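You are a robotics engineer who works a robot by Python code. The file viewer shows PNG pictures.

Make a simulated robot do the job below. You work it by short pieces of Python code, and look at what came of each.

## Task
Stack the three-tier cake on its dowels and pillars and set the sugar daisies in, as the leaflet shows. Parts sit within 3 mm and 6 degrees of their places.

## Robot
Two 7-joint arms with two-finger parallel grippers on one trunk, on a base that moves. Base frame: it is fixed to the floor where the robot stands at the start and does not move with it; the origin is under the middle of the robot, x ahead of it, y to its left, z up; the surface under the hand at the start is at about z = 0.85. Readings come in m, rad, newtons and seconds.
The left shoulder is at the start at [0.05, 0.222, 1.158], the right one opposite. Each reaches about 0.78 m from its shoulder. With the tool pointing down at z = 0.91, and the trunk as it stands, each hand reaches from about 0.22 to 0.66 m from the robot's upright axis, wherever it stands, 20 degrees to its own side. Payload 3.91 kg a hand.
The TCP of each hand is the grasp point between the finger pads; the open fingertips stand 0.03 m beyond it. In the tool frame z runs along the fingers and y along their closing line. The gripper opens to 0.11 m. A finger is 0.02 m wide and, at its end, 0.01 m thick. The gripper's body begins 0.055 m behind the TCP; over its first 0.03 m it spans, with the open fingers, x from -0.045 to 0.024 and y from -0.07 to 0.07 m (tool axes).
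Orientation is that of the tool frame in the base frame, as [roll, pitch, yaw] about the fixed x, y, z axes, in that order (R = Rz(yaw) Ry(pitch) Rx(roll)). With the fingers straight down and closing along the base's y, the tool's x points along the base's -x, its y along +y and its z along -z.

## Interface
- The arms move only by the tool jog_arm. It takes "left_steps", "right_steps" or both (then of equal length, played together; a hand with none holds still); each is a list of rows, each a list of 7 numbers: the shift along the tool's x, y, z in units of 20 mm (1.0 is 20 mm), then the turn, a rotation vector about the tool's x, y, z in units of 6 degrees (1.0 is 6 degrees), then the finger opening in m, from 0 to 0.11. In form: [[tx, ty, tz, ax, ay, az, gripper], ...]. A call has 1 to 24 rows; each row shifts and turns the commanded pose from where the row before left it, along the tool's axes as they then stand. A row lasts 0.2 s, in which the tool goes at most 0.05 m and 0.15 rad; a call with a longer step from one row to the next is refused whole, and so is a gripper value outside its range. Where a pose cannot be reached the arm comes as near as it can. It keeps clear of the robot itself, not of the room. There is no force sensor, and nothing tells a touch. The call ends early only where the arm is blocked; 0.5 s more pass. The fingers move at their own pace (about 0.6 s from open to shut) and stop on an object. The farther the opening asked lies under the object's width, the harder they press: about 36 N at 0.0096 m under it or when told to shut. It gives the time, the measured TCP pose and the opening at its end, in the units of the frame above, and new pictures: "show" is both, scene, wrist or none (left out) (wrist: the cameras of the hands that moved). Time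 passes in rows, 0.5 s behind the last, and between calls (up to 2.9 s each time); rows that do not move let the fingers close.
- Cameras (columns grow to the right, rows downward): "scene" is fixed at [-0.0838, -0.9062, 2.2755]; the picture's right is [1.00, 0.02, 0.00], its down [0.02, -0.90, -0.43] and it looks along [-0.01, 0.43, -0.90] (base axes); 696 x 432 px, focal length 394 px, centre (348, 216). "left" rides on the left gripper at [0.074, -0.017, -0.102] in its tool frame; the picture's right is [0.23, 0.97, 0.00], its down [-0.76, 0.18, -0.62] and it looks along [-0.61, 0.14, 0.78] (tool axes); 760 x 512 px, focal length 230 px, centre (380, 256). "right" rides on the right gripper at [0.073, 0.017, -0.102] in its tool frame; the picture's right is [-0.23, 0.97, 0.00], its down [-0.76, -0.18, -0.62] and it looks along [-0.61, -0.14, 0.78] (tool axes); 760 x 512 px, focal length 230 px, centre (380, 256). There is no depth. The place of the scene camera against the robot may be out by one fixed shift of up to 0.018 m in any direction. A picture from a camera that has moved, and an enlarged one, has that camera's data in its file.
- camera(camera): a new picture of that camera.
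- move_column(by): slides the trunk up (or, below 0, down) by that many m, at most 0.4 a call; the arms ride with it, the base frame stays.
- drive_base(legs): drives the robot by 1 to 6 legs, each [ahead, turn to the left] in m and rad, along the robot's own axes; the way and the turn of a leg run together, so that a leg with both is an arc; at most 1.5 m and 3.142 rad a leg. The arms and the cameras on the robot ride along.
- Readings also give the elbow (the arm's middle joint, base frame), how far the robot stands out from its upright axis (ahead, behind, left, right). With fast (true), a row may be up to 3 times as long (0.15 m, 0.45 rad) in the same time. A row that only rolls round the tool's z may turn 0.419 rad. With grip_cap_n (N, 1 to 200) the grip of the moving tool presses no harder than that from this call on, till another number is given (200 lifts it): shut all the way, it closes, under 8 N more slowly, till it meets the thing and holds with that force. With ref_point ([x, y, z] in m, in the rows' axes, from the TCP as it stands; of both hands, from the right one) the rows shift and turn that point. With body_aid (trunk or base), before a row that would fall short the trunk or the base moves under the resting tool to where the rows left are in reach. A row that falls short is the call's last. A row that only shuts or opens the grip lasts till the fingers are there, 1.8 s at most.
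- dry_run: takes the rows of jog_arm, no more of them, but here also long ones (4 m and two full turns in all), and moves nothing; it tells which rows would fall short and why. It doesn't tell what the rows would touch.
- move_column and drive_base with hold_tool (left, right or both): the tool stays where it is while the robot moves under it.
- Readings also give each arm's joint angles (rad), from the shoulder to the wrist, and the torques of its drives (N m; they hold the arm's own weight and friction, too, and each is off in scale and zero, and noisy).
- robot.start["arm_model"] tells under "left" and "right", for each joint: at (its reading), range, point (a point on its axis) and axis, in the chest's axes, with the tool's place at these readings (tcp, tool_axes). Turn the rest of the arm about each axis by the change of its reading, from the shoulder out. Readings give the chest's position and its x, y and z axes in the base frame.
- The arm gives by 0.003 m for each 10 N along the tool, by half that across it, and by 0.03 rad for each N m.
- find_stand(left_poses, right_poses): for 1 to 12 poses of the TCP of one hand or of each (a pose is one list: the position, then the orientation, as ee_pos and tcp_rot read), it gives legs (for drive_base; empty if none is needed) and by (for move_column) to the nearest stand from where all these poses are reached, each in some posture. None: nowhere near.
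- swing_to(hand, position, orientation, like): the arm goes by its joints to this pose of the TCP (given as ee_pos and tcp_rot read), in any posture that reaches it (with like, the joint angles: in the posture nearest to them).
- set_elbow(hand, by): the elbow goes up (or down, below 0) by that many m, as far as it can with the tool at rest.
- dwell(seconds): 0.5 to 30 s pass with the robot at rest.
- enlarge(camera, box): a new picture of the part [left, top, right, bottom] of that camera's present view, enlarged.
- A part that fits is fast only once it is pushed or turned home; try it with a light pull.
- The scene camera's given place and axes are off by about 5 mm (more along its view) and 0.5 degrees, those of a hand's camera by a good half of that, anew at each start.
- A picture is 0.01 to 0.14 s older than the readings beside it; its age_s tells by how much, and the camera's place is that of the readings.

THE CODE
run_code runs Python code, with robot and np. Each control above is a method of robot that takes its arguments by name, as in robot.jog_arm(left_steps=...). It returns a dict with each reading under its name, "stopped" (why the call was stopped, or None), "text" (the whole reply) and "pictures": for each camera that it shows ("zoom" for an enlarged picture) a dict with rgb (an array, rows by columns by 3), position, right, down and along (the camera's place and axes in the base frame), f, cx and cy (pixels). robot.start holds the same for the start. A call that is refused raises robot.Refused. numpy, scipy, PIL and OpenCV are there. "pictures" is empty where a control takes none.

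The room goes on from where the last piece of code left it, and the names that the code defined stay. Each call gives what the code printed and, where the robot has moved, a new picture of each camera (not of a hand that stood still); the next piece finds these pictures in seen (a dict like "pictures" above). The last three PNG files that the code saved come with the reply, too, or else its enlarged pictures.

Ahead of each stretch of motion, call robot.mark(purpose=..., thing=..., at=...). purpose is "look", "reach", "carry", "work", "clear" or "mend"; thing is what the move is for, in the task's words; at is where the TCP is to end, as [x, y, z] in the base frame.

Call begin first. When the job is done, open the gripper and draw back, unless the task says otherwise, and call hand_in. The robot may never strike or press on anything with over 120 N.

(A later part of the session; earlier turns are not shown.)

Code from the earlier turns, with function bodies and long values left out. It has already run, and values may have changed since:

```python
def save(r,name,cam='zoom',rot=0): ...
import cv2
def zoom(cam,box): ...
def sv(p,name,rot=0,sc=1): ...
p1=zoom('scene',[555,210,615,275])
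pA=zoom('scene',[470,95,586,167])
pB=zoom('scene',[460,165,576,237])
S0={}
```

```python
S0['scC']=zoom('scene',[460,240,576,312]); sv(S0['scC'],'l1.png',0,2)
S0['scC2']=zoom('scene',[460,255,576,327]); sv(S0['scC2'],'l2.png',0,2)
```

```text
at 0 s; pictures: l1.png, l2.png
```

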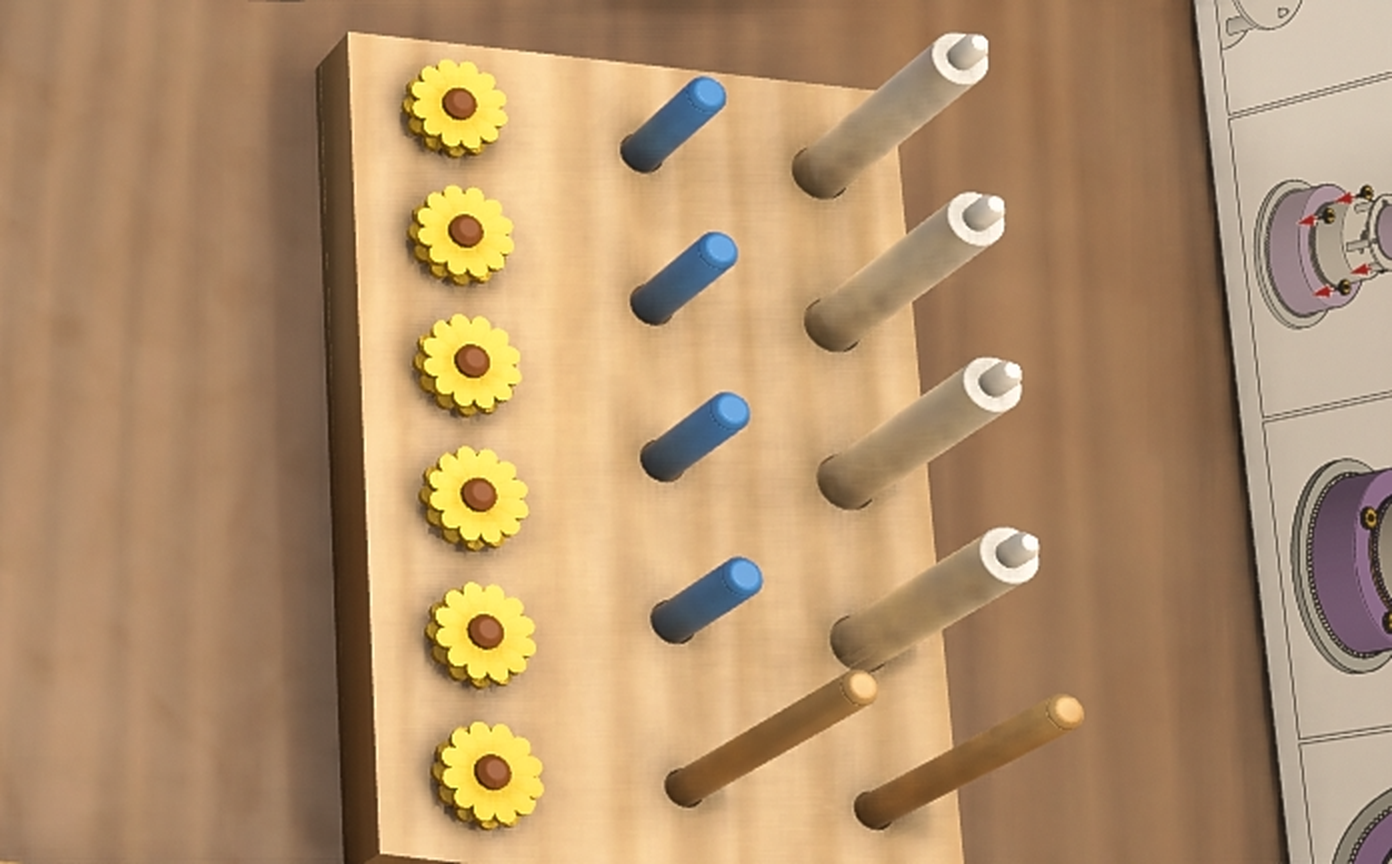

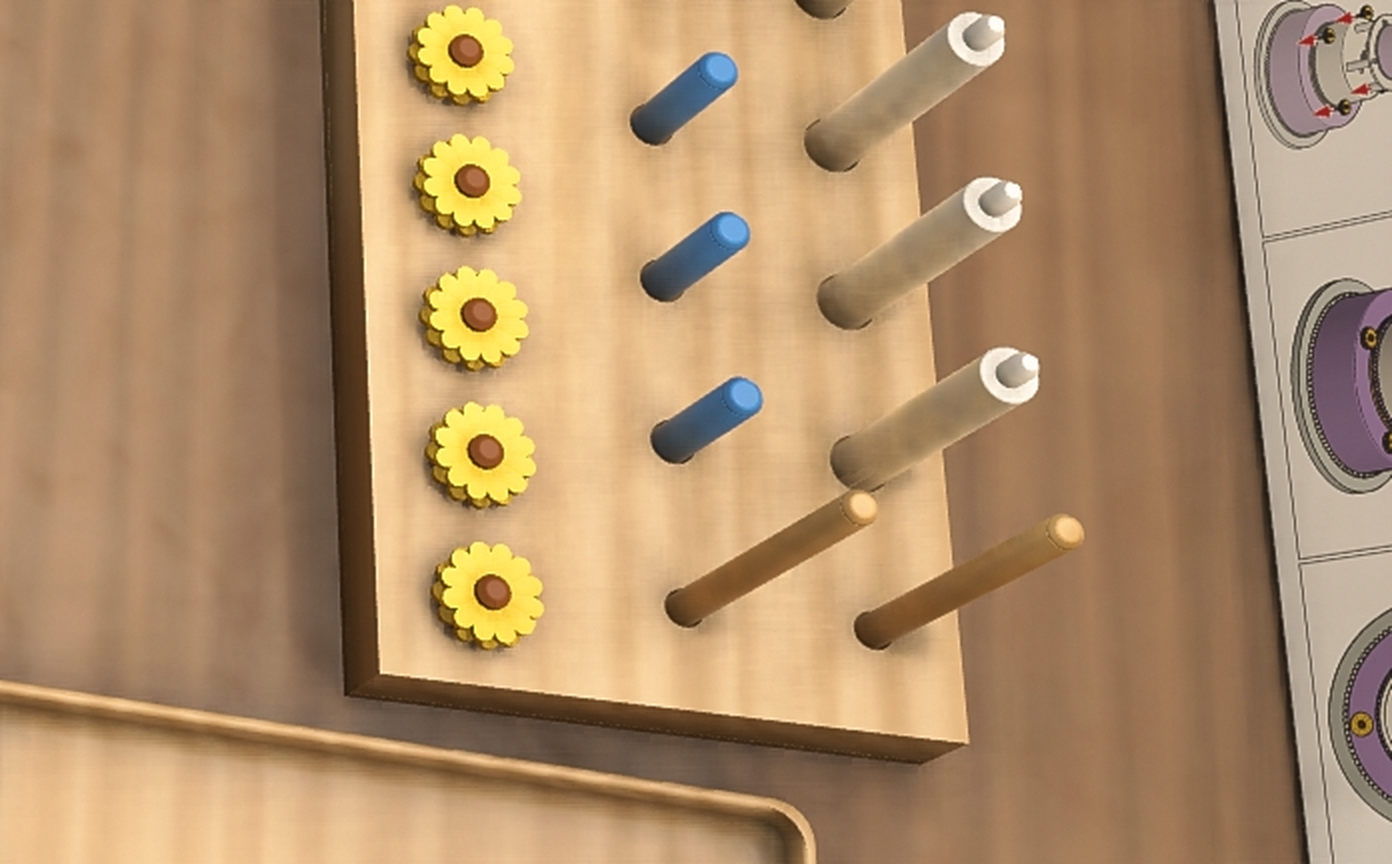

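```python
from scipy.spatial.transform import Rotation as Rot
from scipy.optimize import least_squares
np.set_printoptions(precision=4,suppress=True,linewidth=160)
def camR(p):
    M=np.array([p['right'],p['down'],p['along']],float).T
    U,_,Vt=np.linalg.svd(M); return U@Vt
CAL={'scene':np.zeros(6),'left':np.zeros(6),'right':np.zeros(6)}
def campose(p,cam,d=None):
    d=CAL[cam] if d is None else d
    R=camR(p); return np.array(p['position'])+R@d[:3], R@Rot.from_rotvec(d[3:]).as_matrix()
def proj(p,cam,X,d=None):
    o,R=campose(p,cam,d); q=(np.atleast_2d(X)-o)@R
    uv=np.c_[p['cx']+p['f']*q[:,0]/q[:,2],p['cy']+p['f']*q[:,1]/q[:,2]]
    return uv[0] if np.ndim(X)==1 else uv
def ray(p,cam,uv,d=None):
    o,R=campose(p,cam,d); v=R@np.array([(uv[0]-p['cx'])/p['f'],(uv[1]-p['cy'])/p['f'],1]); return o,v/np.linalg.norm(v)
def onz(p,cam,uv,z):
    o,v=ray(p,cam,uv); return o+v*(z-o[2])/v[2]
def tri(rs):
    A=sum(np.eye(3)-np.outer(v,v) for o,v in rs); b=sum((np.eye(3)-np.outer(v,v))@o for o,v in rs)
    return np.linalg.solve(A,b)
OBS=[]
def add(p,cam,pose_id,d,sc=2,sig=0.7):
    for k,uv in d.items(): OBS.append(dict(p=p,cam=cam,id=pose_id,k=k,uv=np.array(uv,float)/sc,sig=sig))
add(S0['scC'],'scene','s',dict(D1=(460,102),D2=(466,229),D3=(473,359),D4=(480,493),D5=(486,631),D6=(493,771),B1=(708,93),B2=(719,249),B3=(731,410),B4=(743,575),W1=(861,686),W2=(1067,710),P1=(979,43),P2=(996,204),P3=(1013,370),P4=(1030,542),c1=(350,32),c2=(379,853),c1b=(317,68)))
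add(S0['scC2'],'scene','s',dict(c4=(968,743),c2b=(345,694)))
add(S0['R1'],'right','r0',dict(D1=(1201,325),D2=(1014,346),D3=(829,367),D4=(648,387),D5=(468,407),B1=(1209,650),B2=(989,671),B3=(775,692),B4=(563,713),W1=(267,954),c1=(1301,165),c2=(156,299),c3=(1323,746),c4=(395,834),c1b=(1285,106),c2b=(202,235)))
add(S0['L3'],'left','l0',dict(D1=(932,464),D2=(735,402),D3=(528,338),D4=(310,270),D5=(80,198),B1=(843,740),B2=(606,674),B3=(356,605),B4=(88,532),P2=(462,983),P3=(197,920),c1=(1056,364),c3=(1157,925),c1b=(1137,342)),sig=1)
add(S0['scB'],'scene','s',dict(hN=(682,71),hE=(1038,392),hS=(718,651),bNE=(825,254),bSE=(843,485),mS=(705,429)),sig=.4)
add(S0['L1'],'left','l0',dict(hW=(754,374),hS=(297,608),hN=(1073,822),bNW=(883,644),mN=(807,748),bNE=(834,867)),sig=.4)
add(S0['R2'],'right','r0',dict(hW=(898,366),hS=(354,783),hN=(1198,709),bSE=(572,879)),sig=.4)
add(S0['scA'],'scene','s',dict(g1=(454,629),g2=(604,659),w1=(737,170),w2=(977,204),w3=(741,355),w4=(987,391),tSE=(554,232)),sig=.4)
add(S0['L2'],'left','l0',dict(g1=(447,554),g2=(358,673)),sig=.4)
add(S0['R3'],'right','r0',dict(g1=(754,435),g2=(633,576),w3=(993,682),w1=(1264,669),w4=(818,866),w2=(1063,855),tSE=(1413,550)),sig=.4)
PT={}
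def ba(obs,groups=(),verbose=True,pose_sig=(0.0004,0.001),extra=None):
    from collections import Counter
    ids={}
    for o in obs: ids.setdefault(o['k'],set()).add(o['id'])
    ing={k for g in groups for k in g}
    keys=[k for k in ids if len(ids[k])>1 or k in ing]
    ob=[o for o in obs if o['k'] in keys]
    pids=sorted({o['id'] for o in ob if o['cam']!='scene'})
    cams=['scene','left','right']
    X0=[]
    for k in keys:
        oo=[o for o in ob if o['k']==k]
        X0.append(tri([ray(o['p'],o['cam'],o['uv']) for o in oo]) if len(ids[k])>1 else onz(oo[0]['p'],oo[0]['cam'],oo[0]['uv'],0.92))
    x0=np.r_[np.concatenate([CAL[c] for c in cams]),np.zeros(6*len(pids)),np.ravel(X0)]
    n0=18+6*len(pids)
    pri=np.r_[[.01,.01,.013],[.008]*3,[.003]*3,[.005]*3,[.003]*3,[.005]*3,np.tile([pose_sig[0]]*3+[pose_sig[1]]*3,len(pids))]
    byp={}
    for o in ob: byp.setdefault(id(o['p']),[]).append(o)
    pk=[(l[0]['p'],l[0]['cam'],l[0]['id'],[keys.index(o['k']) for o in l],np.array([o['uv'] for o in l]),np.array([o['sig'] for o in l])[:,None],l) for l in byp.values()]
    def res(x,parts=False):
        X=x[n0:].reshape(-1,3); r=[]
        for p,cam,pid,ix,uv,sg,l in pk:
            d=x[6*cams.index(cam):6*cams.index(cam)+6].copy()
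            if cam!='scene': d+=x[18+6*pids.index(pid):24+6*pids.index(pid)]
            r.append(((proj(p,cam,X[ix],d)-uv)/sg).ravel())
        if parts: return r
        r.append(x[:n0]/pri)
        for g in groups:
            z=np.array([X[keys.index(k),2] for k in g if k in keys]); r.append((z-z.mean())/0.0001)
        if extra: r.append(extra({c:x[6*i:6*i+6] for i,c in enumerate(cams)},dict(zip(keys,X))))
        return np.concatenate(r)
    s=least_squares(res,x0,loss='soft_l1',f_scale=2.0,x_scale=0.001)
    x=s.x
    for i,c in enumerate(cams): CAL[c]=x[6*i:6*i+6].copy()
    for k,X in zip(keys,x[n0:].reshape(-1,3)): PT[k]=X
    POSED.update({pid:x[18+6*i:24+6*i] for i,pid in enumerate(pids)})
    C=np.linalg.inv(s.jac.T@s.jac); sd=np.sqrt(np.diag(C))
    if verbose:
        for i,c in enumerate(cams): print(c,CAL[c],'sd',sd[6*i:6*i+6])
        for (p,cam,pid,ix,uv,sg,l),r in zip(pk,res(x,True)):
            r=r.reshape(-1,2); bad=[(o['k'],np.round(e,1).tolist()) for o,e in zip(l,r) if np.abs(e).max()>3]
            print(pid,'rms %.2f'%np.sqrt((r**2).mean()),bad)
    return dict(zip(keys,sd[n0:].reshape(-1,3)))
POSED={}
GR=[['D1','D2','D3','D4','D5','D6'],['B1','B2','B3','B4'],['W1','W2'],['P1','P2','P3','P4'],['c1','c2','c3','c4'],['c1b','c2b'],['hN','hE','hS','hW','bNE','bSE','bNW','mS','mN'],['g1','g2'],['w1','w2','w3','w4']]
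sd=ba(OBS,GR)
for k in PT: print(k,PT[k],sd[k])
```

```text
scene [0.0074 0.0039 0.0023 0.0017 0.0098 0.0023] sd [0.0057 0.0042 0.0101 0.0024 0.0031 0.0032]
left [ 0.0017  0.0006 -0.0021  0.0007  0.0004 -0.0008] sd [0.0026 0.0023 0.0024 0.0026 0.0026 0.0028]
right [-0.001  -0.0004  0.0018 -0.0024  0.0003  0.0016] sd [0.0024 0.0022 0.0023 0.0023 0.0024 0.0027]
s rms 0.31 []
s rms 0.22 []
r0 rms 0.23 []
l0 rms 0.31 []
s rms 0.40 []
l0 rms 0.24 []
r0 rms 0.30 []
s rms 0.48 []
l0 rms 2.54 [('g1', [3.8, -0.2]), ('g2', [-3.4, 0.2])]
r0 rms 1.49 [('g1', [-4.8, -0.6])]
D1 [ 0.49   -0.376   0.8934] [0.003  0.0026 0.0041]
D2 [ 0.4856 -0.4178  0.8934] [0.003  0.0028 0.0041]
D3 [ 0.4813 -0.4597  0.8934] [0.003  0.003  0.0041]
D4 [ 0.4769 -0.5014  0.8934] [0.003  0.0032 0.0042]
D5 [ 0.4724 -0.5434  0.8933] [0.003  0.0034 0.0042]
D6 [ 0.4678 -0.585   0.8934] [0.0031 0.0037 0.0042]
B1 [ 0.5493 -0.3876  0.934 ] [0.0033 0.0027 0.0039]
B2 [ 0.5438 -0.4374  0.934 ] [0.0033 0.0029 0.0039]
B3 [ 0.5385 -0.4869  0.9339] [0.0033 0.0031 0.0039]
B4 [ 0.5332 -0.5366  0.934 ] [0.0033 0.0034 0.0039]
W1 [ 0.5281 -0.5863  1.003 ] [0.0033 0.0037 0.0035]
W2 [ 0.5831 -0.592   1.003 ] [0.0036 0.0038 0.0035]
P1 [ 0.6038 -0.3935  0.992 ] [0.0036 0.0028 0.0035]
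P2 [ 0.5988 -0.4432  0.992 ] [0.0036 0.003  0.0035]
P3 [ 0.5934 -0.4927  0.9919] [0.0036 0.0032 0.0035]
P4 [ 0.5883 -0.5423  0.992 ] [0.0036 0.0035 0.0035]
c1 [ 0.4632 -0.3483  0.8812] [0.0028 0.0025 0.0042]
c2 [ 0.4356 -0.6067  0.8812] [0.0029 0.0038 0.0042]
c1b [ 0.4632 -0.3484  0.8498] [0.0029 0.0025 0.0045]
c4 [ 0.6046 -0.6247  0.8812] [0.0039 0.0041 0.0042]
c2b [ 0.4358 -0.6063  0.8498] [0.003  0.0039 0.0045]
c3 [ 0.632  -0.3662  0.8812] [0.0039 0.0027 0.0042]
hN [ 0.5941 -0.0642  0.9412] [0.0036 0.0029 0.0038]
hE [ 0.6876 -0.1832  0.9412] [0.0042 0.0027 0.0038]
hS [ 0.5688 -0.2768  0.9412] [0.0034 0.0024 0.0038]
bNE [ 0.6286 -0.1334  0.9412] [0.0038 0.0027 0.0038]
bSE [ 0.6186 -0.2177  0.9412] [0.0037 0.0025 0.0038]
mS [ 0.5783 -0.1983  0.9412] [0.0035 0.0025 0.0038]
hW [ 0.4752 -0.158   0.9412] [0.0028 0.0024 0.0038]
bNW [ 0.5442 -0.1234  0.9412] [0.0032 0.0026 0.0038]
mN [ 0.5845 -0.1427  0.9412] [0.0035 0.0026 0.0038]
g1 [0.6143 0.1032 0.8648] [0.004  0.004  0.0046]
g2 [0.6658 0.091  0.8647] [0.0044 0.004  0.0046]
w1 [0.7541 0.3125 0.8689] [0.0052 0.0057 0.0046]
w2 [0.842  0.2981 0.869 ] [0.0058 0.0057 0.0046]
w3 [0.7391 0.225  0.869 ] [0.005  0.005  0.0046]
w4 [0.8271 0.2103 0.869 ] [0.0056 0.005  0.0046]
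tSE [0.6503 0.2359 0.9228] [0.0043 0.005  0.0041]
at 0 s; pictures: none, as the robot has not moved
```

```python
def ortho(p,cam,z,xr,yr,res=0.0004,grid=0.02):
    # picture: up = +x, left = +y
    xs=np.arange(xr[1],xr[0],-res); ys=np.arange(yr[1],yr[0],-res)
    Y,X=np.meshgrid(ys,xs); uv=proj(p,cam,np.c_[X.ravel(),Y.ravel(),np.full(X.size,z)])-0.5
    im=cv2.remap(p['rgb'],uv[:,0].reshape(X.shape).astype('f4'),uv[:,1].reshape(X.shape).astype('f4'),cv2.INTER_CUBIC)
    return im
def circ(P):
    P=np.array(P)[:,:2]; A=np.c_[2*P,np.ones(len(P))]; s=np.linalg.lstsq(A,(P**2).sum(1),rcond=None)[0]
    r=np.sqrt(s[2]+s[0]**2+s[1]**2); return s[:2],r,np.abs(np.linalg.norm(P-s[:2],axis=1)-r).max()
def cz(p,cam,pts,z): return circ([onz(p,cam,np.array(u)/2,z) for u in pts])
print('gold',cz(S0['scA'],'scene',[(470,443),(767,700),(600,855),(290,600),(660,515),(380,770)],0.8648))
print('gold',cz(S0['L2'],'left',[(110,595),(430,383),(390,800),(200,460),(600,740)],0.8648))
print('gold',cz(S0['R3'],'right',[(1068,335),(930,255),(480,707),(800,620),(620,352)],0.8648))
print('plate',cz(S0['scA'],'scene',[(820,121),(1068,310),(900,445),(654,250)],0.869))
print('plate',cz(S0['R3'],'right',[(1318,660),(1210,599),(770,860),(880,918)],0.869))
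print('wtier',cz(S0['scA'],'scene',[(656,160),(475,305),(583,20),(205,60),(245,0),(610,255)],0.9228))
print('wtier',cz(S0['L2'],'left',[(1060,588),(1200,565),(1421,700),(1268,908),(1360,600)],0.9228))
for z in (0.90,0.91,0.92):
  print('top',z,cz(S0['scA'],'scene',[(995,556),(1185,705),(1060,812),(870,660)],z),onz(S0['scA'],'scene',(1029/2,679/2),z))
print('top beads',cz(S0['scA'],'scene',[(838,662),(806,730),(822,798),(870,850),(1106,836)],0.856))
print('top beads',cz(S0['L2'],'left',[(65,801),(153,787),(222,800),(278,833)],0.856))
print('wt beads',cz(S0['L2'],'left',[(938,450),(1095,415),(1230,443),(1300,512),(724,690),(740,745)],0.856))
print('wt beads',cz(S0['scA'],'scene',[(403,422),(490,407),(558,362),(589,315)],0.856))
print('cake',cz(S0['scB'],'scene',[(630,26),(1093,430),(800,707),(960,190),(1000,635)],0.9412))
for nm,u in dict(r1=(835,128),r2=(1150,103),r3=(700,903)).items(): print(nm,onz(S0['R3'],'right',np.array(u)/2,0.861))
print(onz(S0['L2'],'left',(530/2,255/2),0.861), onz(S0['scA'],'scene',(1067/2,447/2),0.861))
print('tray',[onz(S0['scA'],'scene',np.array(u)/2,0.86) for u in [(50,15),(1215,160),(25,815)]])
print('wt hole',onz(S0['L2'],'left',(1345/2,733/2),0.9228),onz(S0['L2'],'left',(1090/2,640/2),0.9228))
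S0['scD']=zoom('scene',[470,75,586,147]); sv(S0['scD'],'l1.png',0,2)
S0['scE']=zoom('scene',[485,115,601,187]); sv(S0['scE'],'l2.png',0,2)
```

```text
gold (array([0.6397, 0.0965]), np.float64(0.08573823129648991), np.float64(0.004035934274568512))
gold (array([0.6401, 0.0959]), np.float64(0.08431812914788445), np.float64(0.0039652850721137445))
gold (array([0.6388, 0.1017]), np.float64(0.08306639927871991), np.float64(0.0051009943701581795))
plate (array([0.7904, 0.261 ]), np.float64(0.07612244368556582), np.float64(5.0839294112550726e-05))
plate (array([0.7902, 0.2611]), np.float64(0.0761380526139715), np.float64(0.00018305517171726682))
wtier (array([0.6123, 0.2852]), np.float64(0.08255292126666328), np.float64(0.0006211871963211352))
wtier (array([0.6133, 0.2852]), np.float64(0.08354559039712343), np.float64(0.00022358656490474582))
top 0.9 (array([0.7945, 0.0587]), np.float64(0.05390846588558054), np.float64(0.00010275418709072143)) [0.7954 0.06   0.9   ]
top 0.91 (array([0.7881, 0.0516]), np.float64(0.05351545996674933), np.float64(0.00010200508389947988)) [0.7891 0.053  0.91  ]
top 0.92 (array([0.7818, 0.0446]), np.float64(0.053122454047925906), np.float64(0.00010125598071304004)) [0.7827 0.0459 0.92  ]
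top beads (array([0.7909, 0.0549]), np.float64(0.05488684358063513), np.float64(0.0006391552563699276))
top beads (array([0.7945, 0.0553]), np.float64(0.05767973280574595), np.float64(7.388682870035357e-05))
wt beads (array([0.6149, 0.2889]), np.float64(0.08627791871073548), np.float64(0.0004289894065064026))
wt beads (array([0.6114, 0.2918]), np.float64(0.08981944995350298), np.float64(0.0002530573557320559))
cake (array([ 0.5771, -0.1736]), np.float64(0.12437524762816791), np.float64(0.004793869292143441))
r1 [0.516 0.086 0.861]
r2 [0.5279 0.1656 0.861 ]
r3 [0.8506 0.186  0.861 ]
[0.5183 0.0906 0.861 ] [0.8565 0.1912 0.861 ]
tray [array([0.5062, 0.3922, 0.86  ]), array([0.9437, 0.3288, 0.86  ]), array([0.451 , 0.0239, 0.86  ])]
wt hole [0.5755 0.3377 0.9228] [0.5614 0.251  0.9228]
at 0 s; pictures: l1.png, l2.png
```

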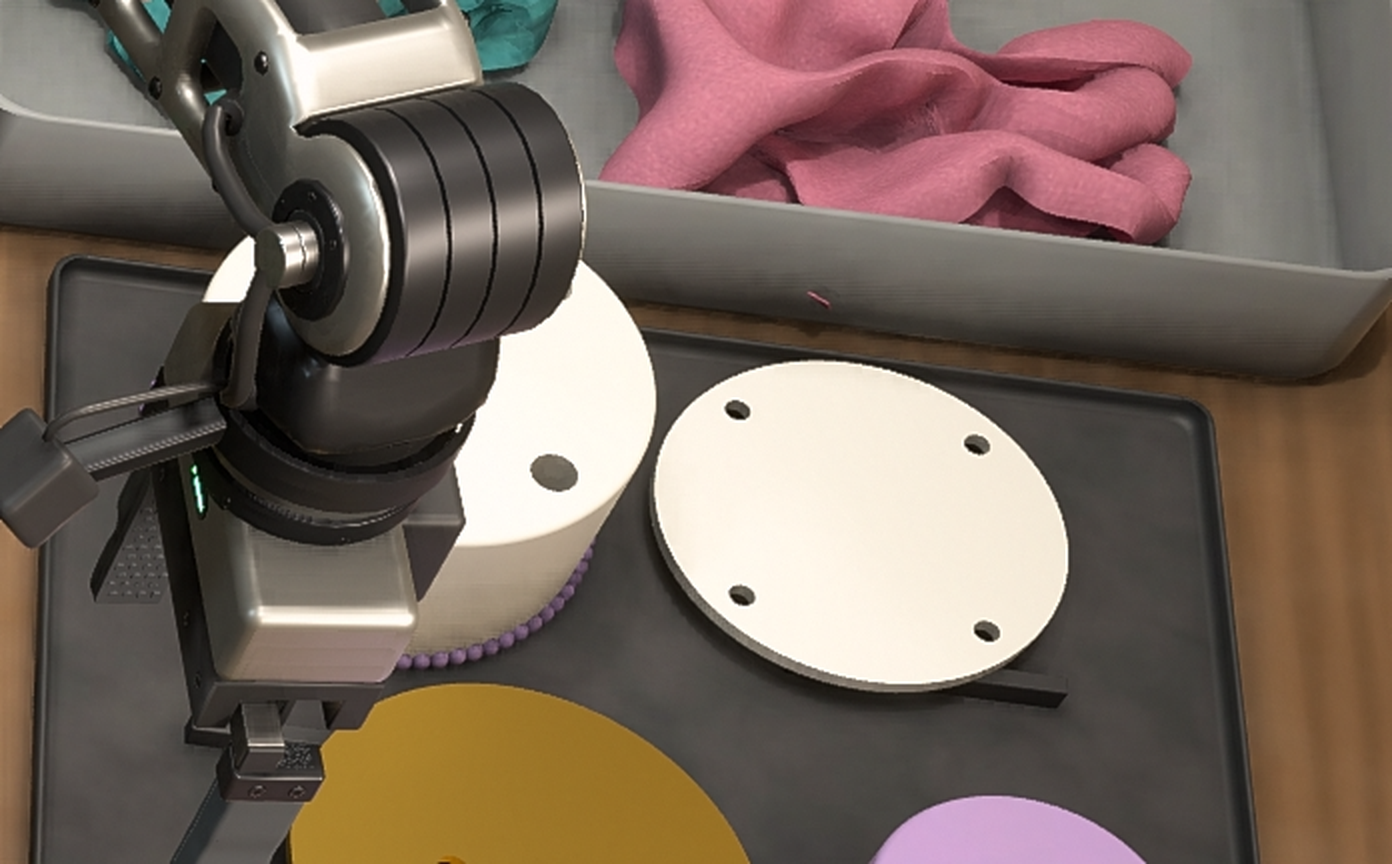

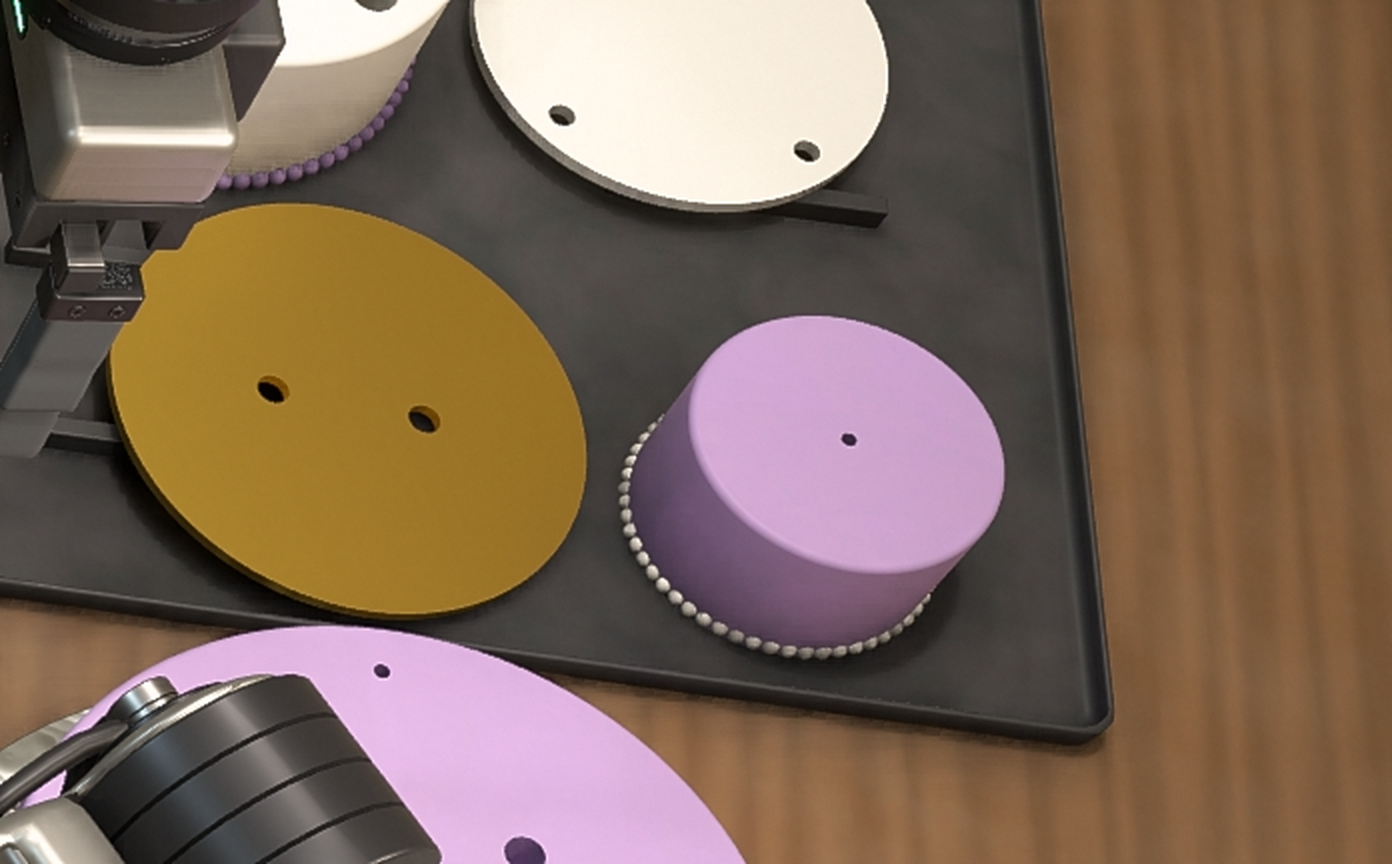

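```python
GR=[g for g in GR if g!=['g1','g2']]
sd=ba(OBS,GR)
for k in ['g1','g2','w1','tSE','hN','c1b']: print(k,PT[k],sd[k])
def fitcirc3(views,c0,r0,free_tilt=True,z=None):
    # views: list of (p,cam,uvs in zoom px)
    def res(x):
        c=x[:3].copy()
        if z is not None: c[2]=z
        n=np.array([x[4],x[5],1.]) if free_tilt else np.array([0,0,1.]); n/=np.linalg.norm(n); r=[]
        for p,cam,uvs in views:
            for uv in uvs:
                o,v=ray(p,cam,uv); X=o+v*((c-o)@n)/(v@n); r.append(np.linalg.norm(X-c)-x[3])
        return np.array(r)
    s=least_squares(res,np.r_[c0,r0,0,0],loss='soft_l1',f_scale=0.0003,x_scale=0.001)
    return s.x,np.abs(s.fun).max(),np.median(np.abs(s.fun))
h=lambda L:[np.array(u)/2 for u in L]
print(fitcirc3([(S0['scA'],'scene',h([(470,443),(767,700),(600,852),(292,600),(660,515)])),(S0['L2'],'left',h([(110,595),(430,383),(390,800),(200,463),(600,740)])),(S0['R3'],'right',h([(1068,335),(930,255),(480,707),(800,620),(620,352)]))],[0.64,0.1,0.865],0.085))
print(PT['g2']-PT['g1'],np.linalg.norm(PT['g2']-PT['g1']),np.linalg.norm(PT['mS']-PT['mN']))
a=zoom('right',[590,160,717,245]); sv(a,'l1.png',0,2); S0['R4']=a
a=zoom('left',[360,200,487,285]); sv(a,'l2.png',0,2); S0['L4']=a
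a=zoom('right',[633,220,760,305]); sv(a,'l3.png',0,2); S0['R5']=a
```

```text
scene [0.0084 0.003  0.0019 0.0012 0.0088 0.0027] sd [0.0057 0.0042 0.0101 0.0023 0.003  0.0032]
left [ 0.0018  0.0003 -0.0019  0.0015 -0.0001 -0.0009] sd [0.0026 0.0022 0.0024 0.0026 0.0026 0.0028]
right [-0.0011 -0.0002  0.0016 -0.0009  0.0002  0.0014] sd [0.0024 0.0022 0.0023 0.0023 0.0024 0.0027]
s rms 0.30 []
s rms 0.20 []
r0 rms 0.22 []
l0 rms 0.30 []
s rms 0.39 []
l0 rms 0.21 []
r0 rms 0.34 []
s rms 0.36 []
l0 rms 0.07 []
r0 rms 0.27 []
g1 [0.6114 0.1004 0.8681] [0.004  0.004  0.0045]
g2 [0.6662 0.092  0.8627] [0.0043 0.004  0.0045]
w1 [0.753  0.312  0.8688] [0.0051 0.0057 0.0046]
tSE [0.6493 0.2353 0.9229] [0.0043 0.005  0.0041]
hN [ 0.5933 -0.0644  0.9412] [0.0036 0.0029 0.0038]
c1b [ 0.4626 -0.3484  0.8498] [0.0029 0.0025 0.0044]
(array([ 0.639 ,  0.0963,  0.8657,  0.0879,  0.0957, -0.0084]), np.float64(0.0018982900187001495), np.float64(0.00010453581753698538))
[ 0.0548 -0.0085 -0.0053] 0.05567674450121573 0.05595875350617589
at 0 s; pictures: l1.png, l2.png, l3.png
```

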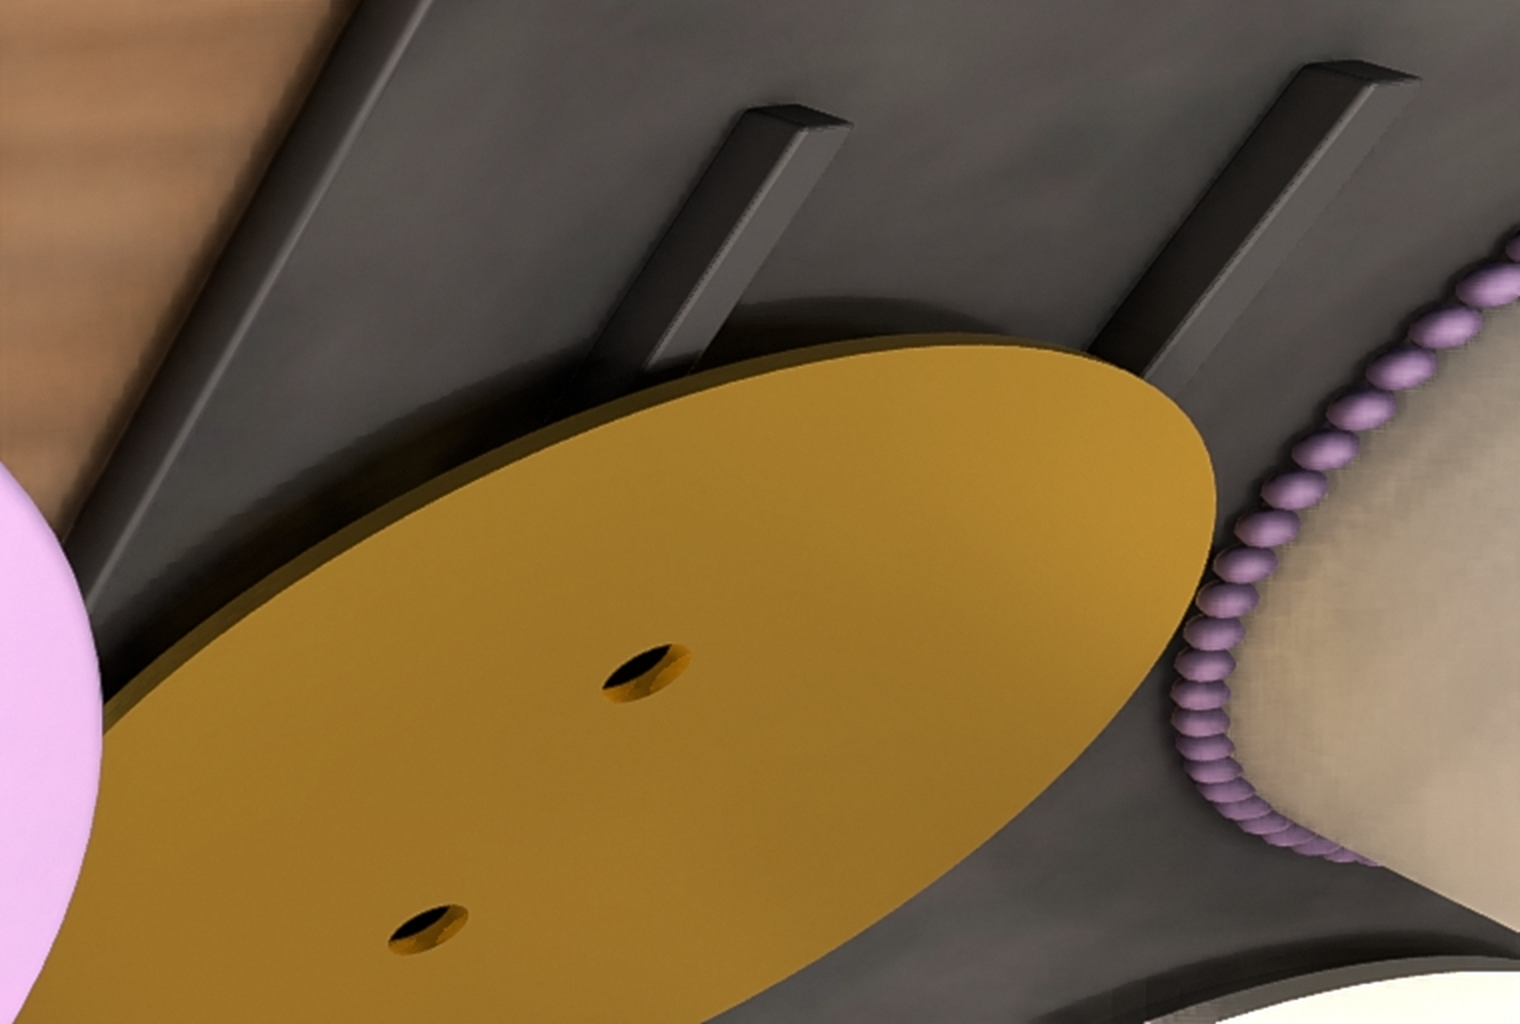

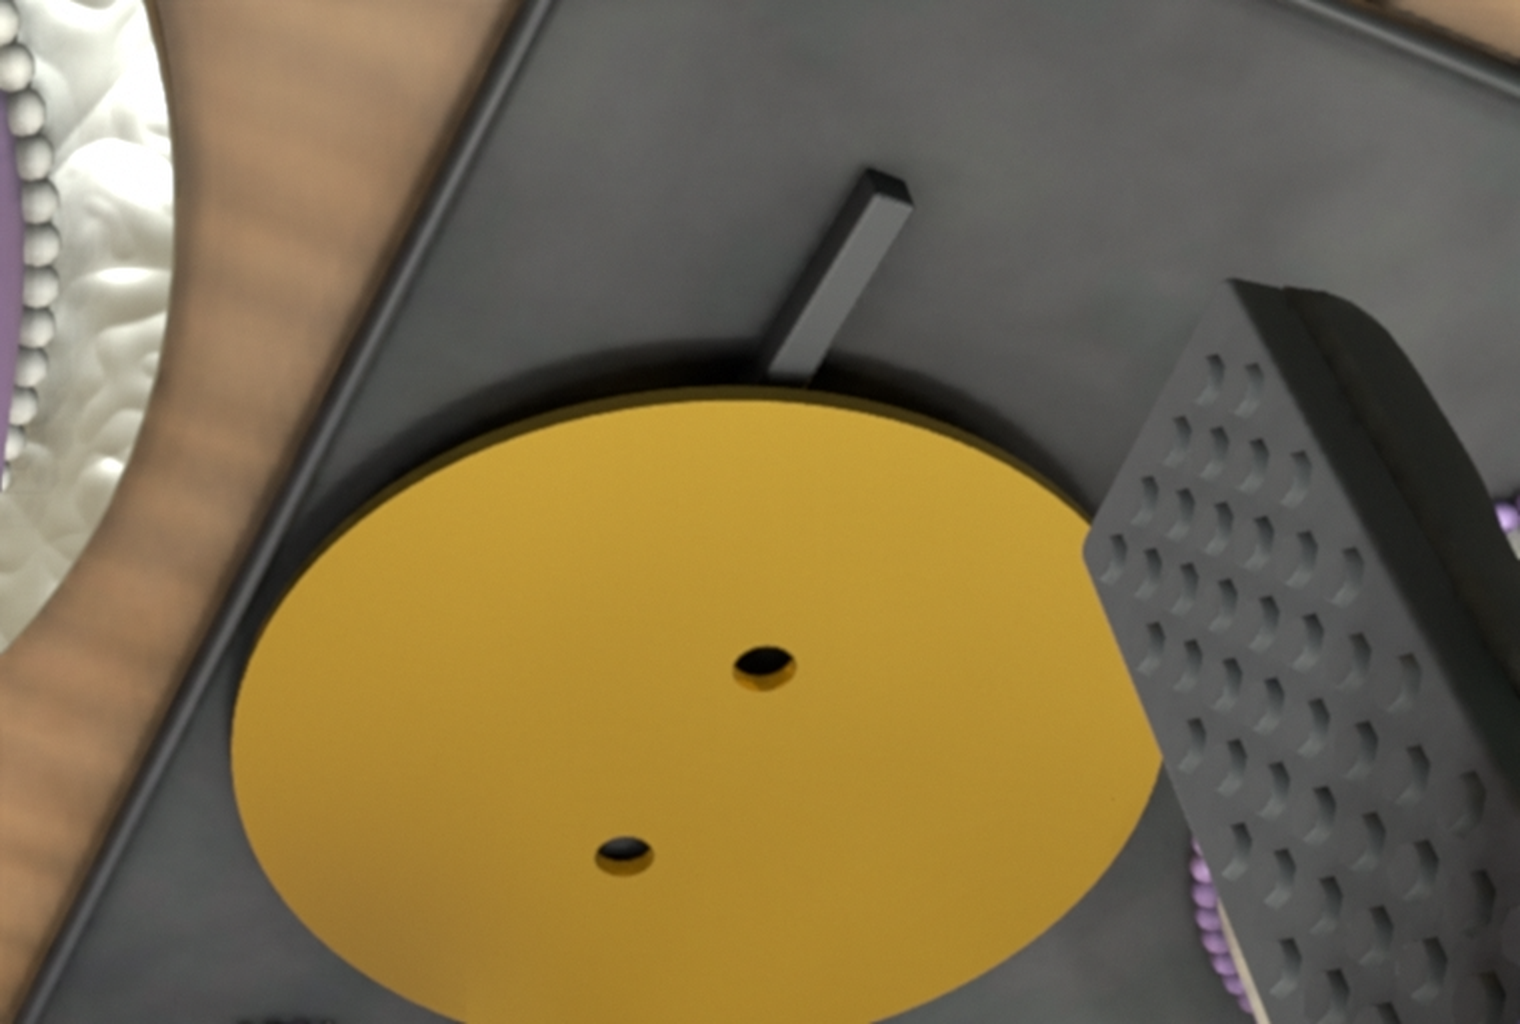

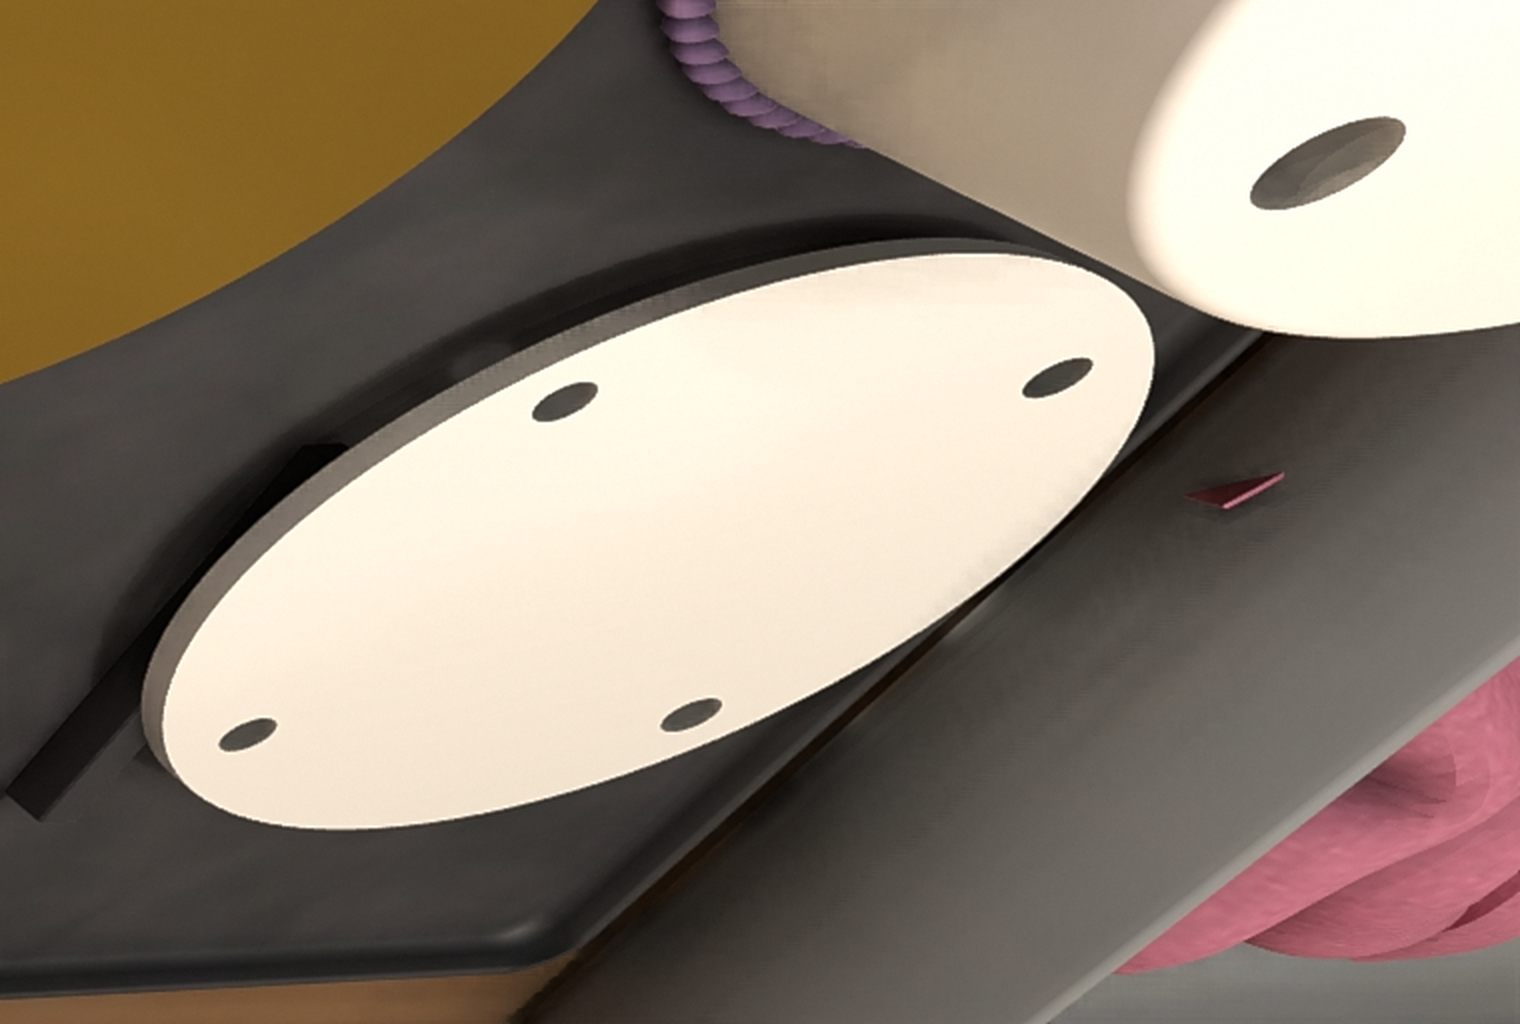

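```python
a=zoom('scene',[290,60,520,300]); sv(a,'l1.png',0,2); S0['scF']=a
sc=robot.start['pictures']['scene']
for u in [(455,300),(457,150),(452,400),(462,50)]: print('edge',onz(sc,'scene',u,0.85))
for u in [(430,191),(355,268),(338,262),(373,262),(432,170),(445,40)]: print('floor',onz(sc,'scene',u,0.0))
for u in [(560,225),(572,335)]: print('leaf',onz(sc,'scene',u,0.85))
a=zoom('left',[400,0,760,243]); sv(a,'l2.png',0,2); S0['L5']=a
a=zoom('right',[400,0,760,243]); sv(a,'l3.png',0,2); S0['R6']=a
```

```text
edge [ 0.3188 -0.5617  0.85  ]
edge [0.3963 0.0958 0.85  ]
edge [ 0.2745 -0.8916  0.85  ]
edge [0.4859 0.7007 0.85  ]
floor [0.465  0.3666 0.    ]
floor [-0.027  -0.1695  0.    ]
floor [-0.1299 -0.1332  0.    ]
floor [ 0.0818 -0.1301  0.    ]
floor [0.4911 0.5295 0.    ]
floor [0.6956 1.7721 0.    ]
leaf [ 0.7675 -0.2562  0.85  ]
leaf [ 0.7168 -0.6796  0.85  ]
at 0 s; pictures: l1.png, l2.png, l3.png
```

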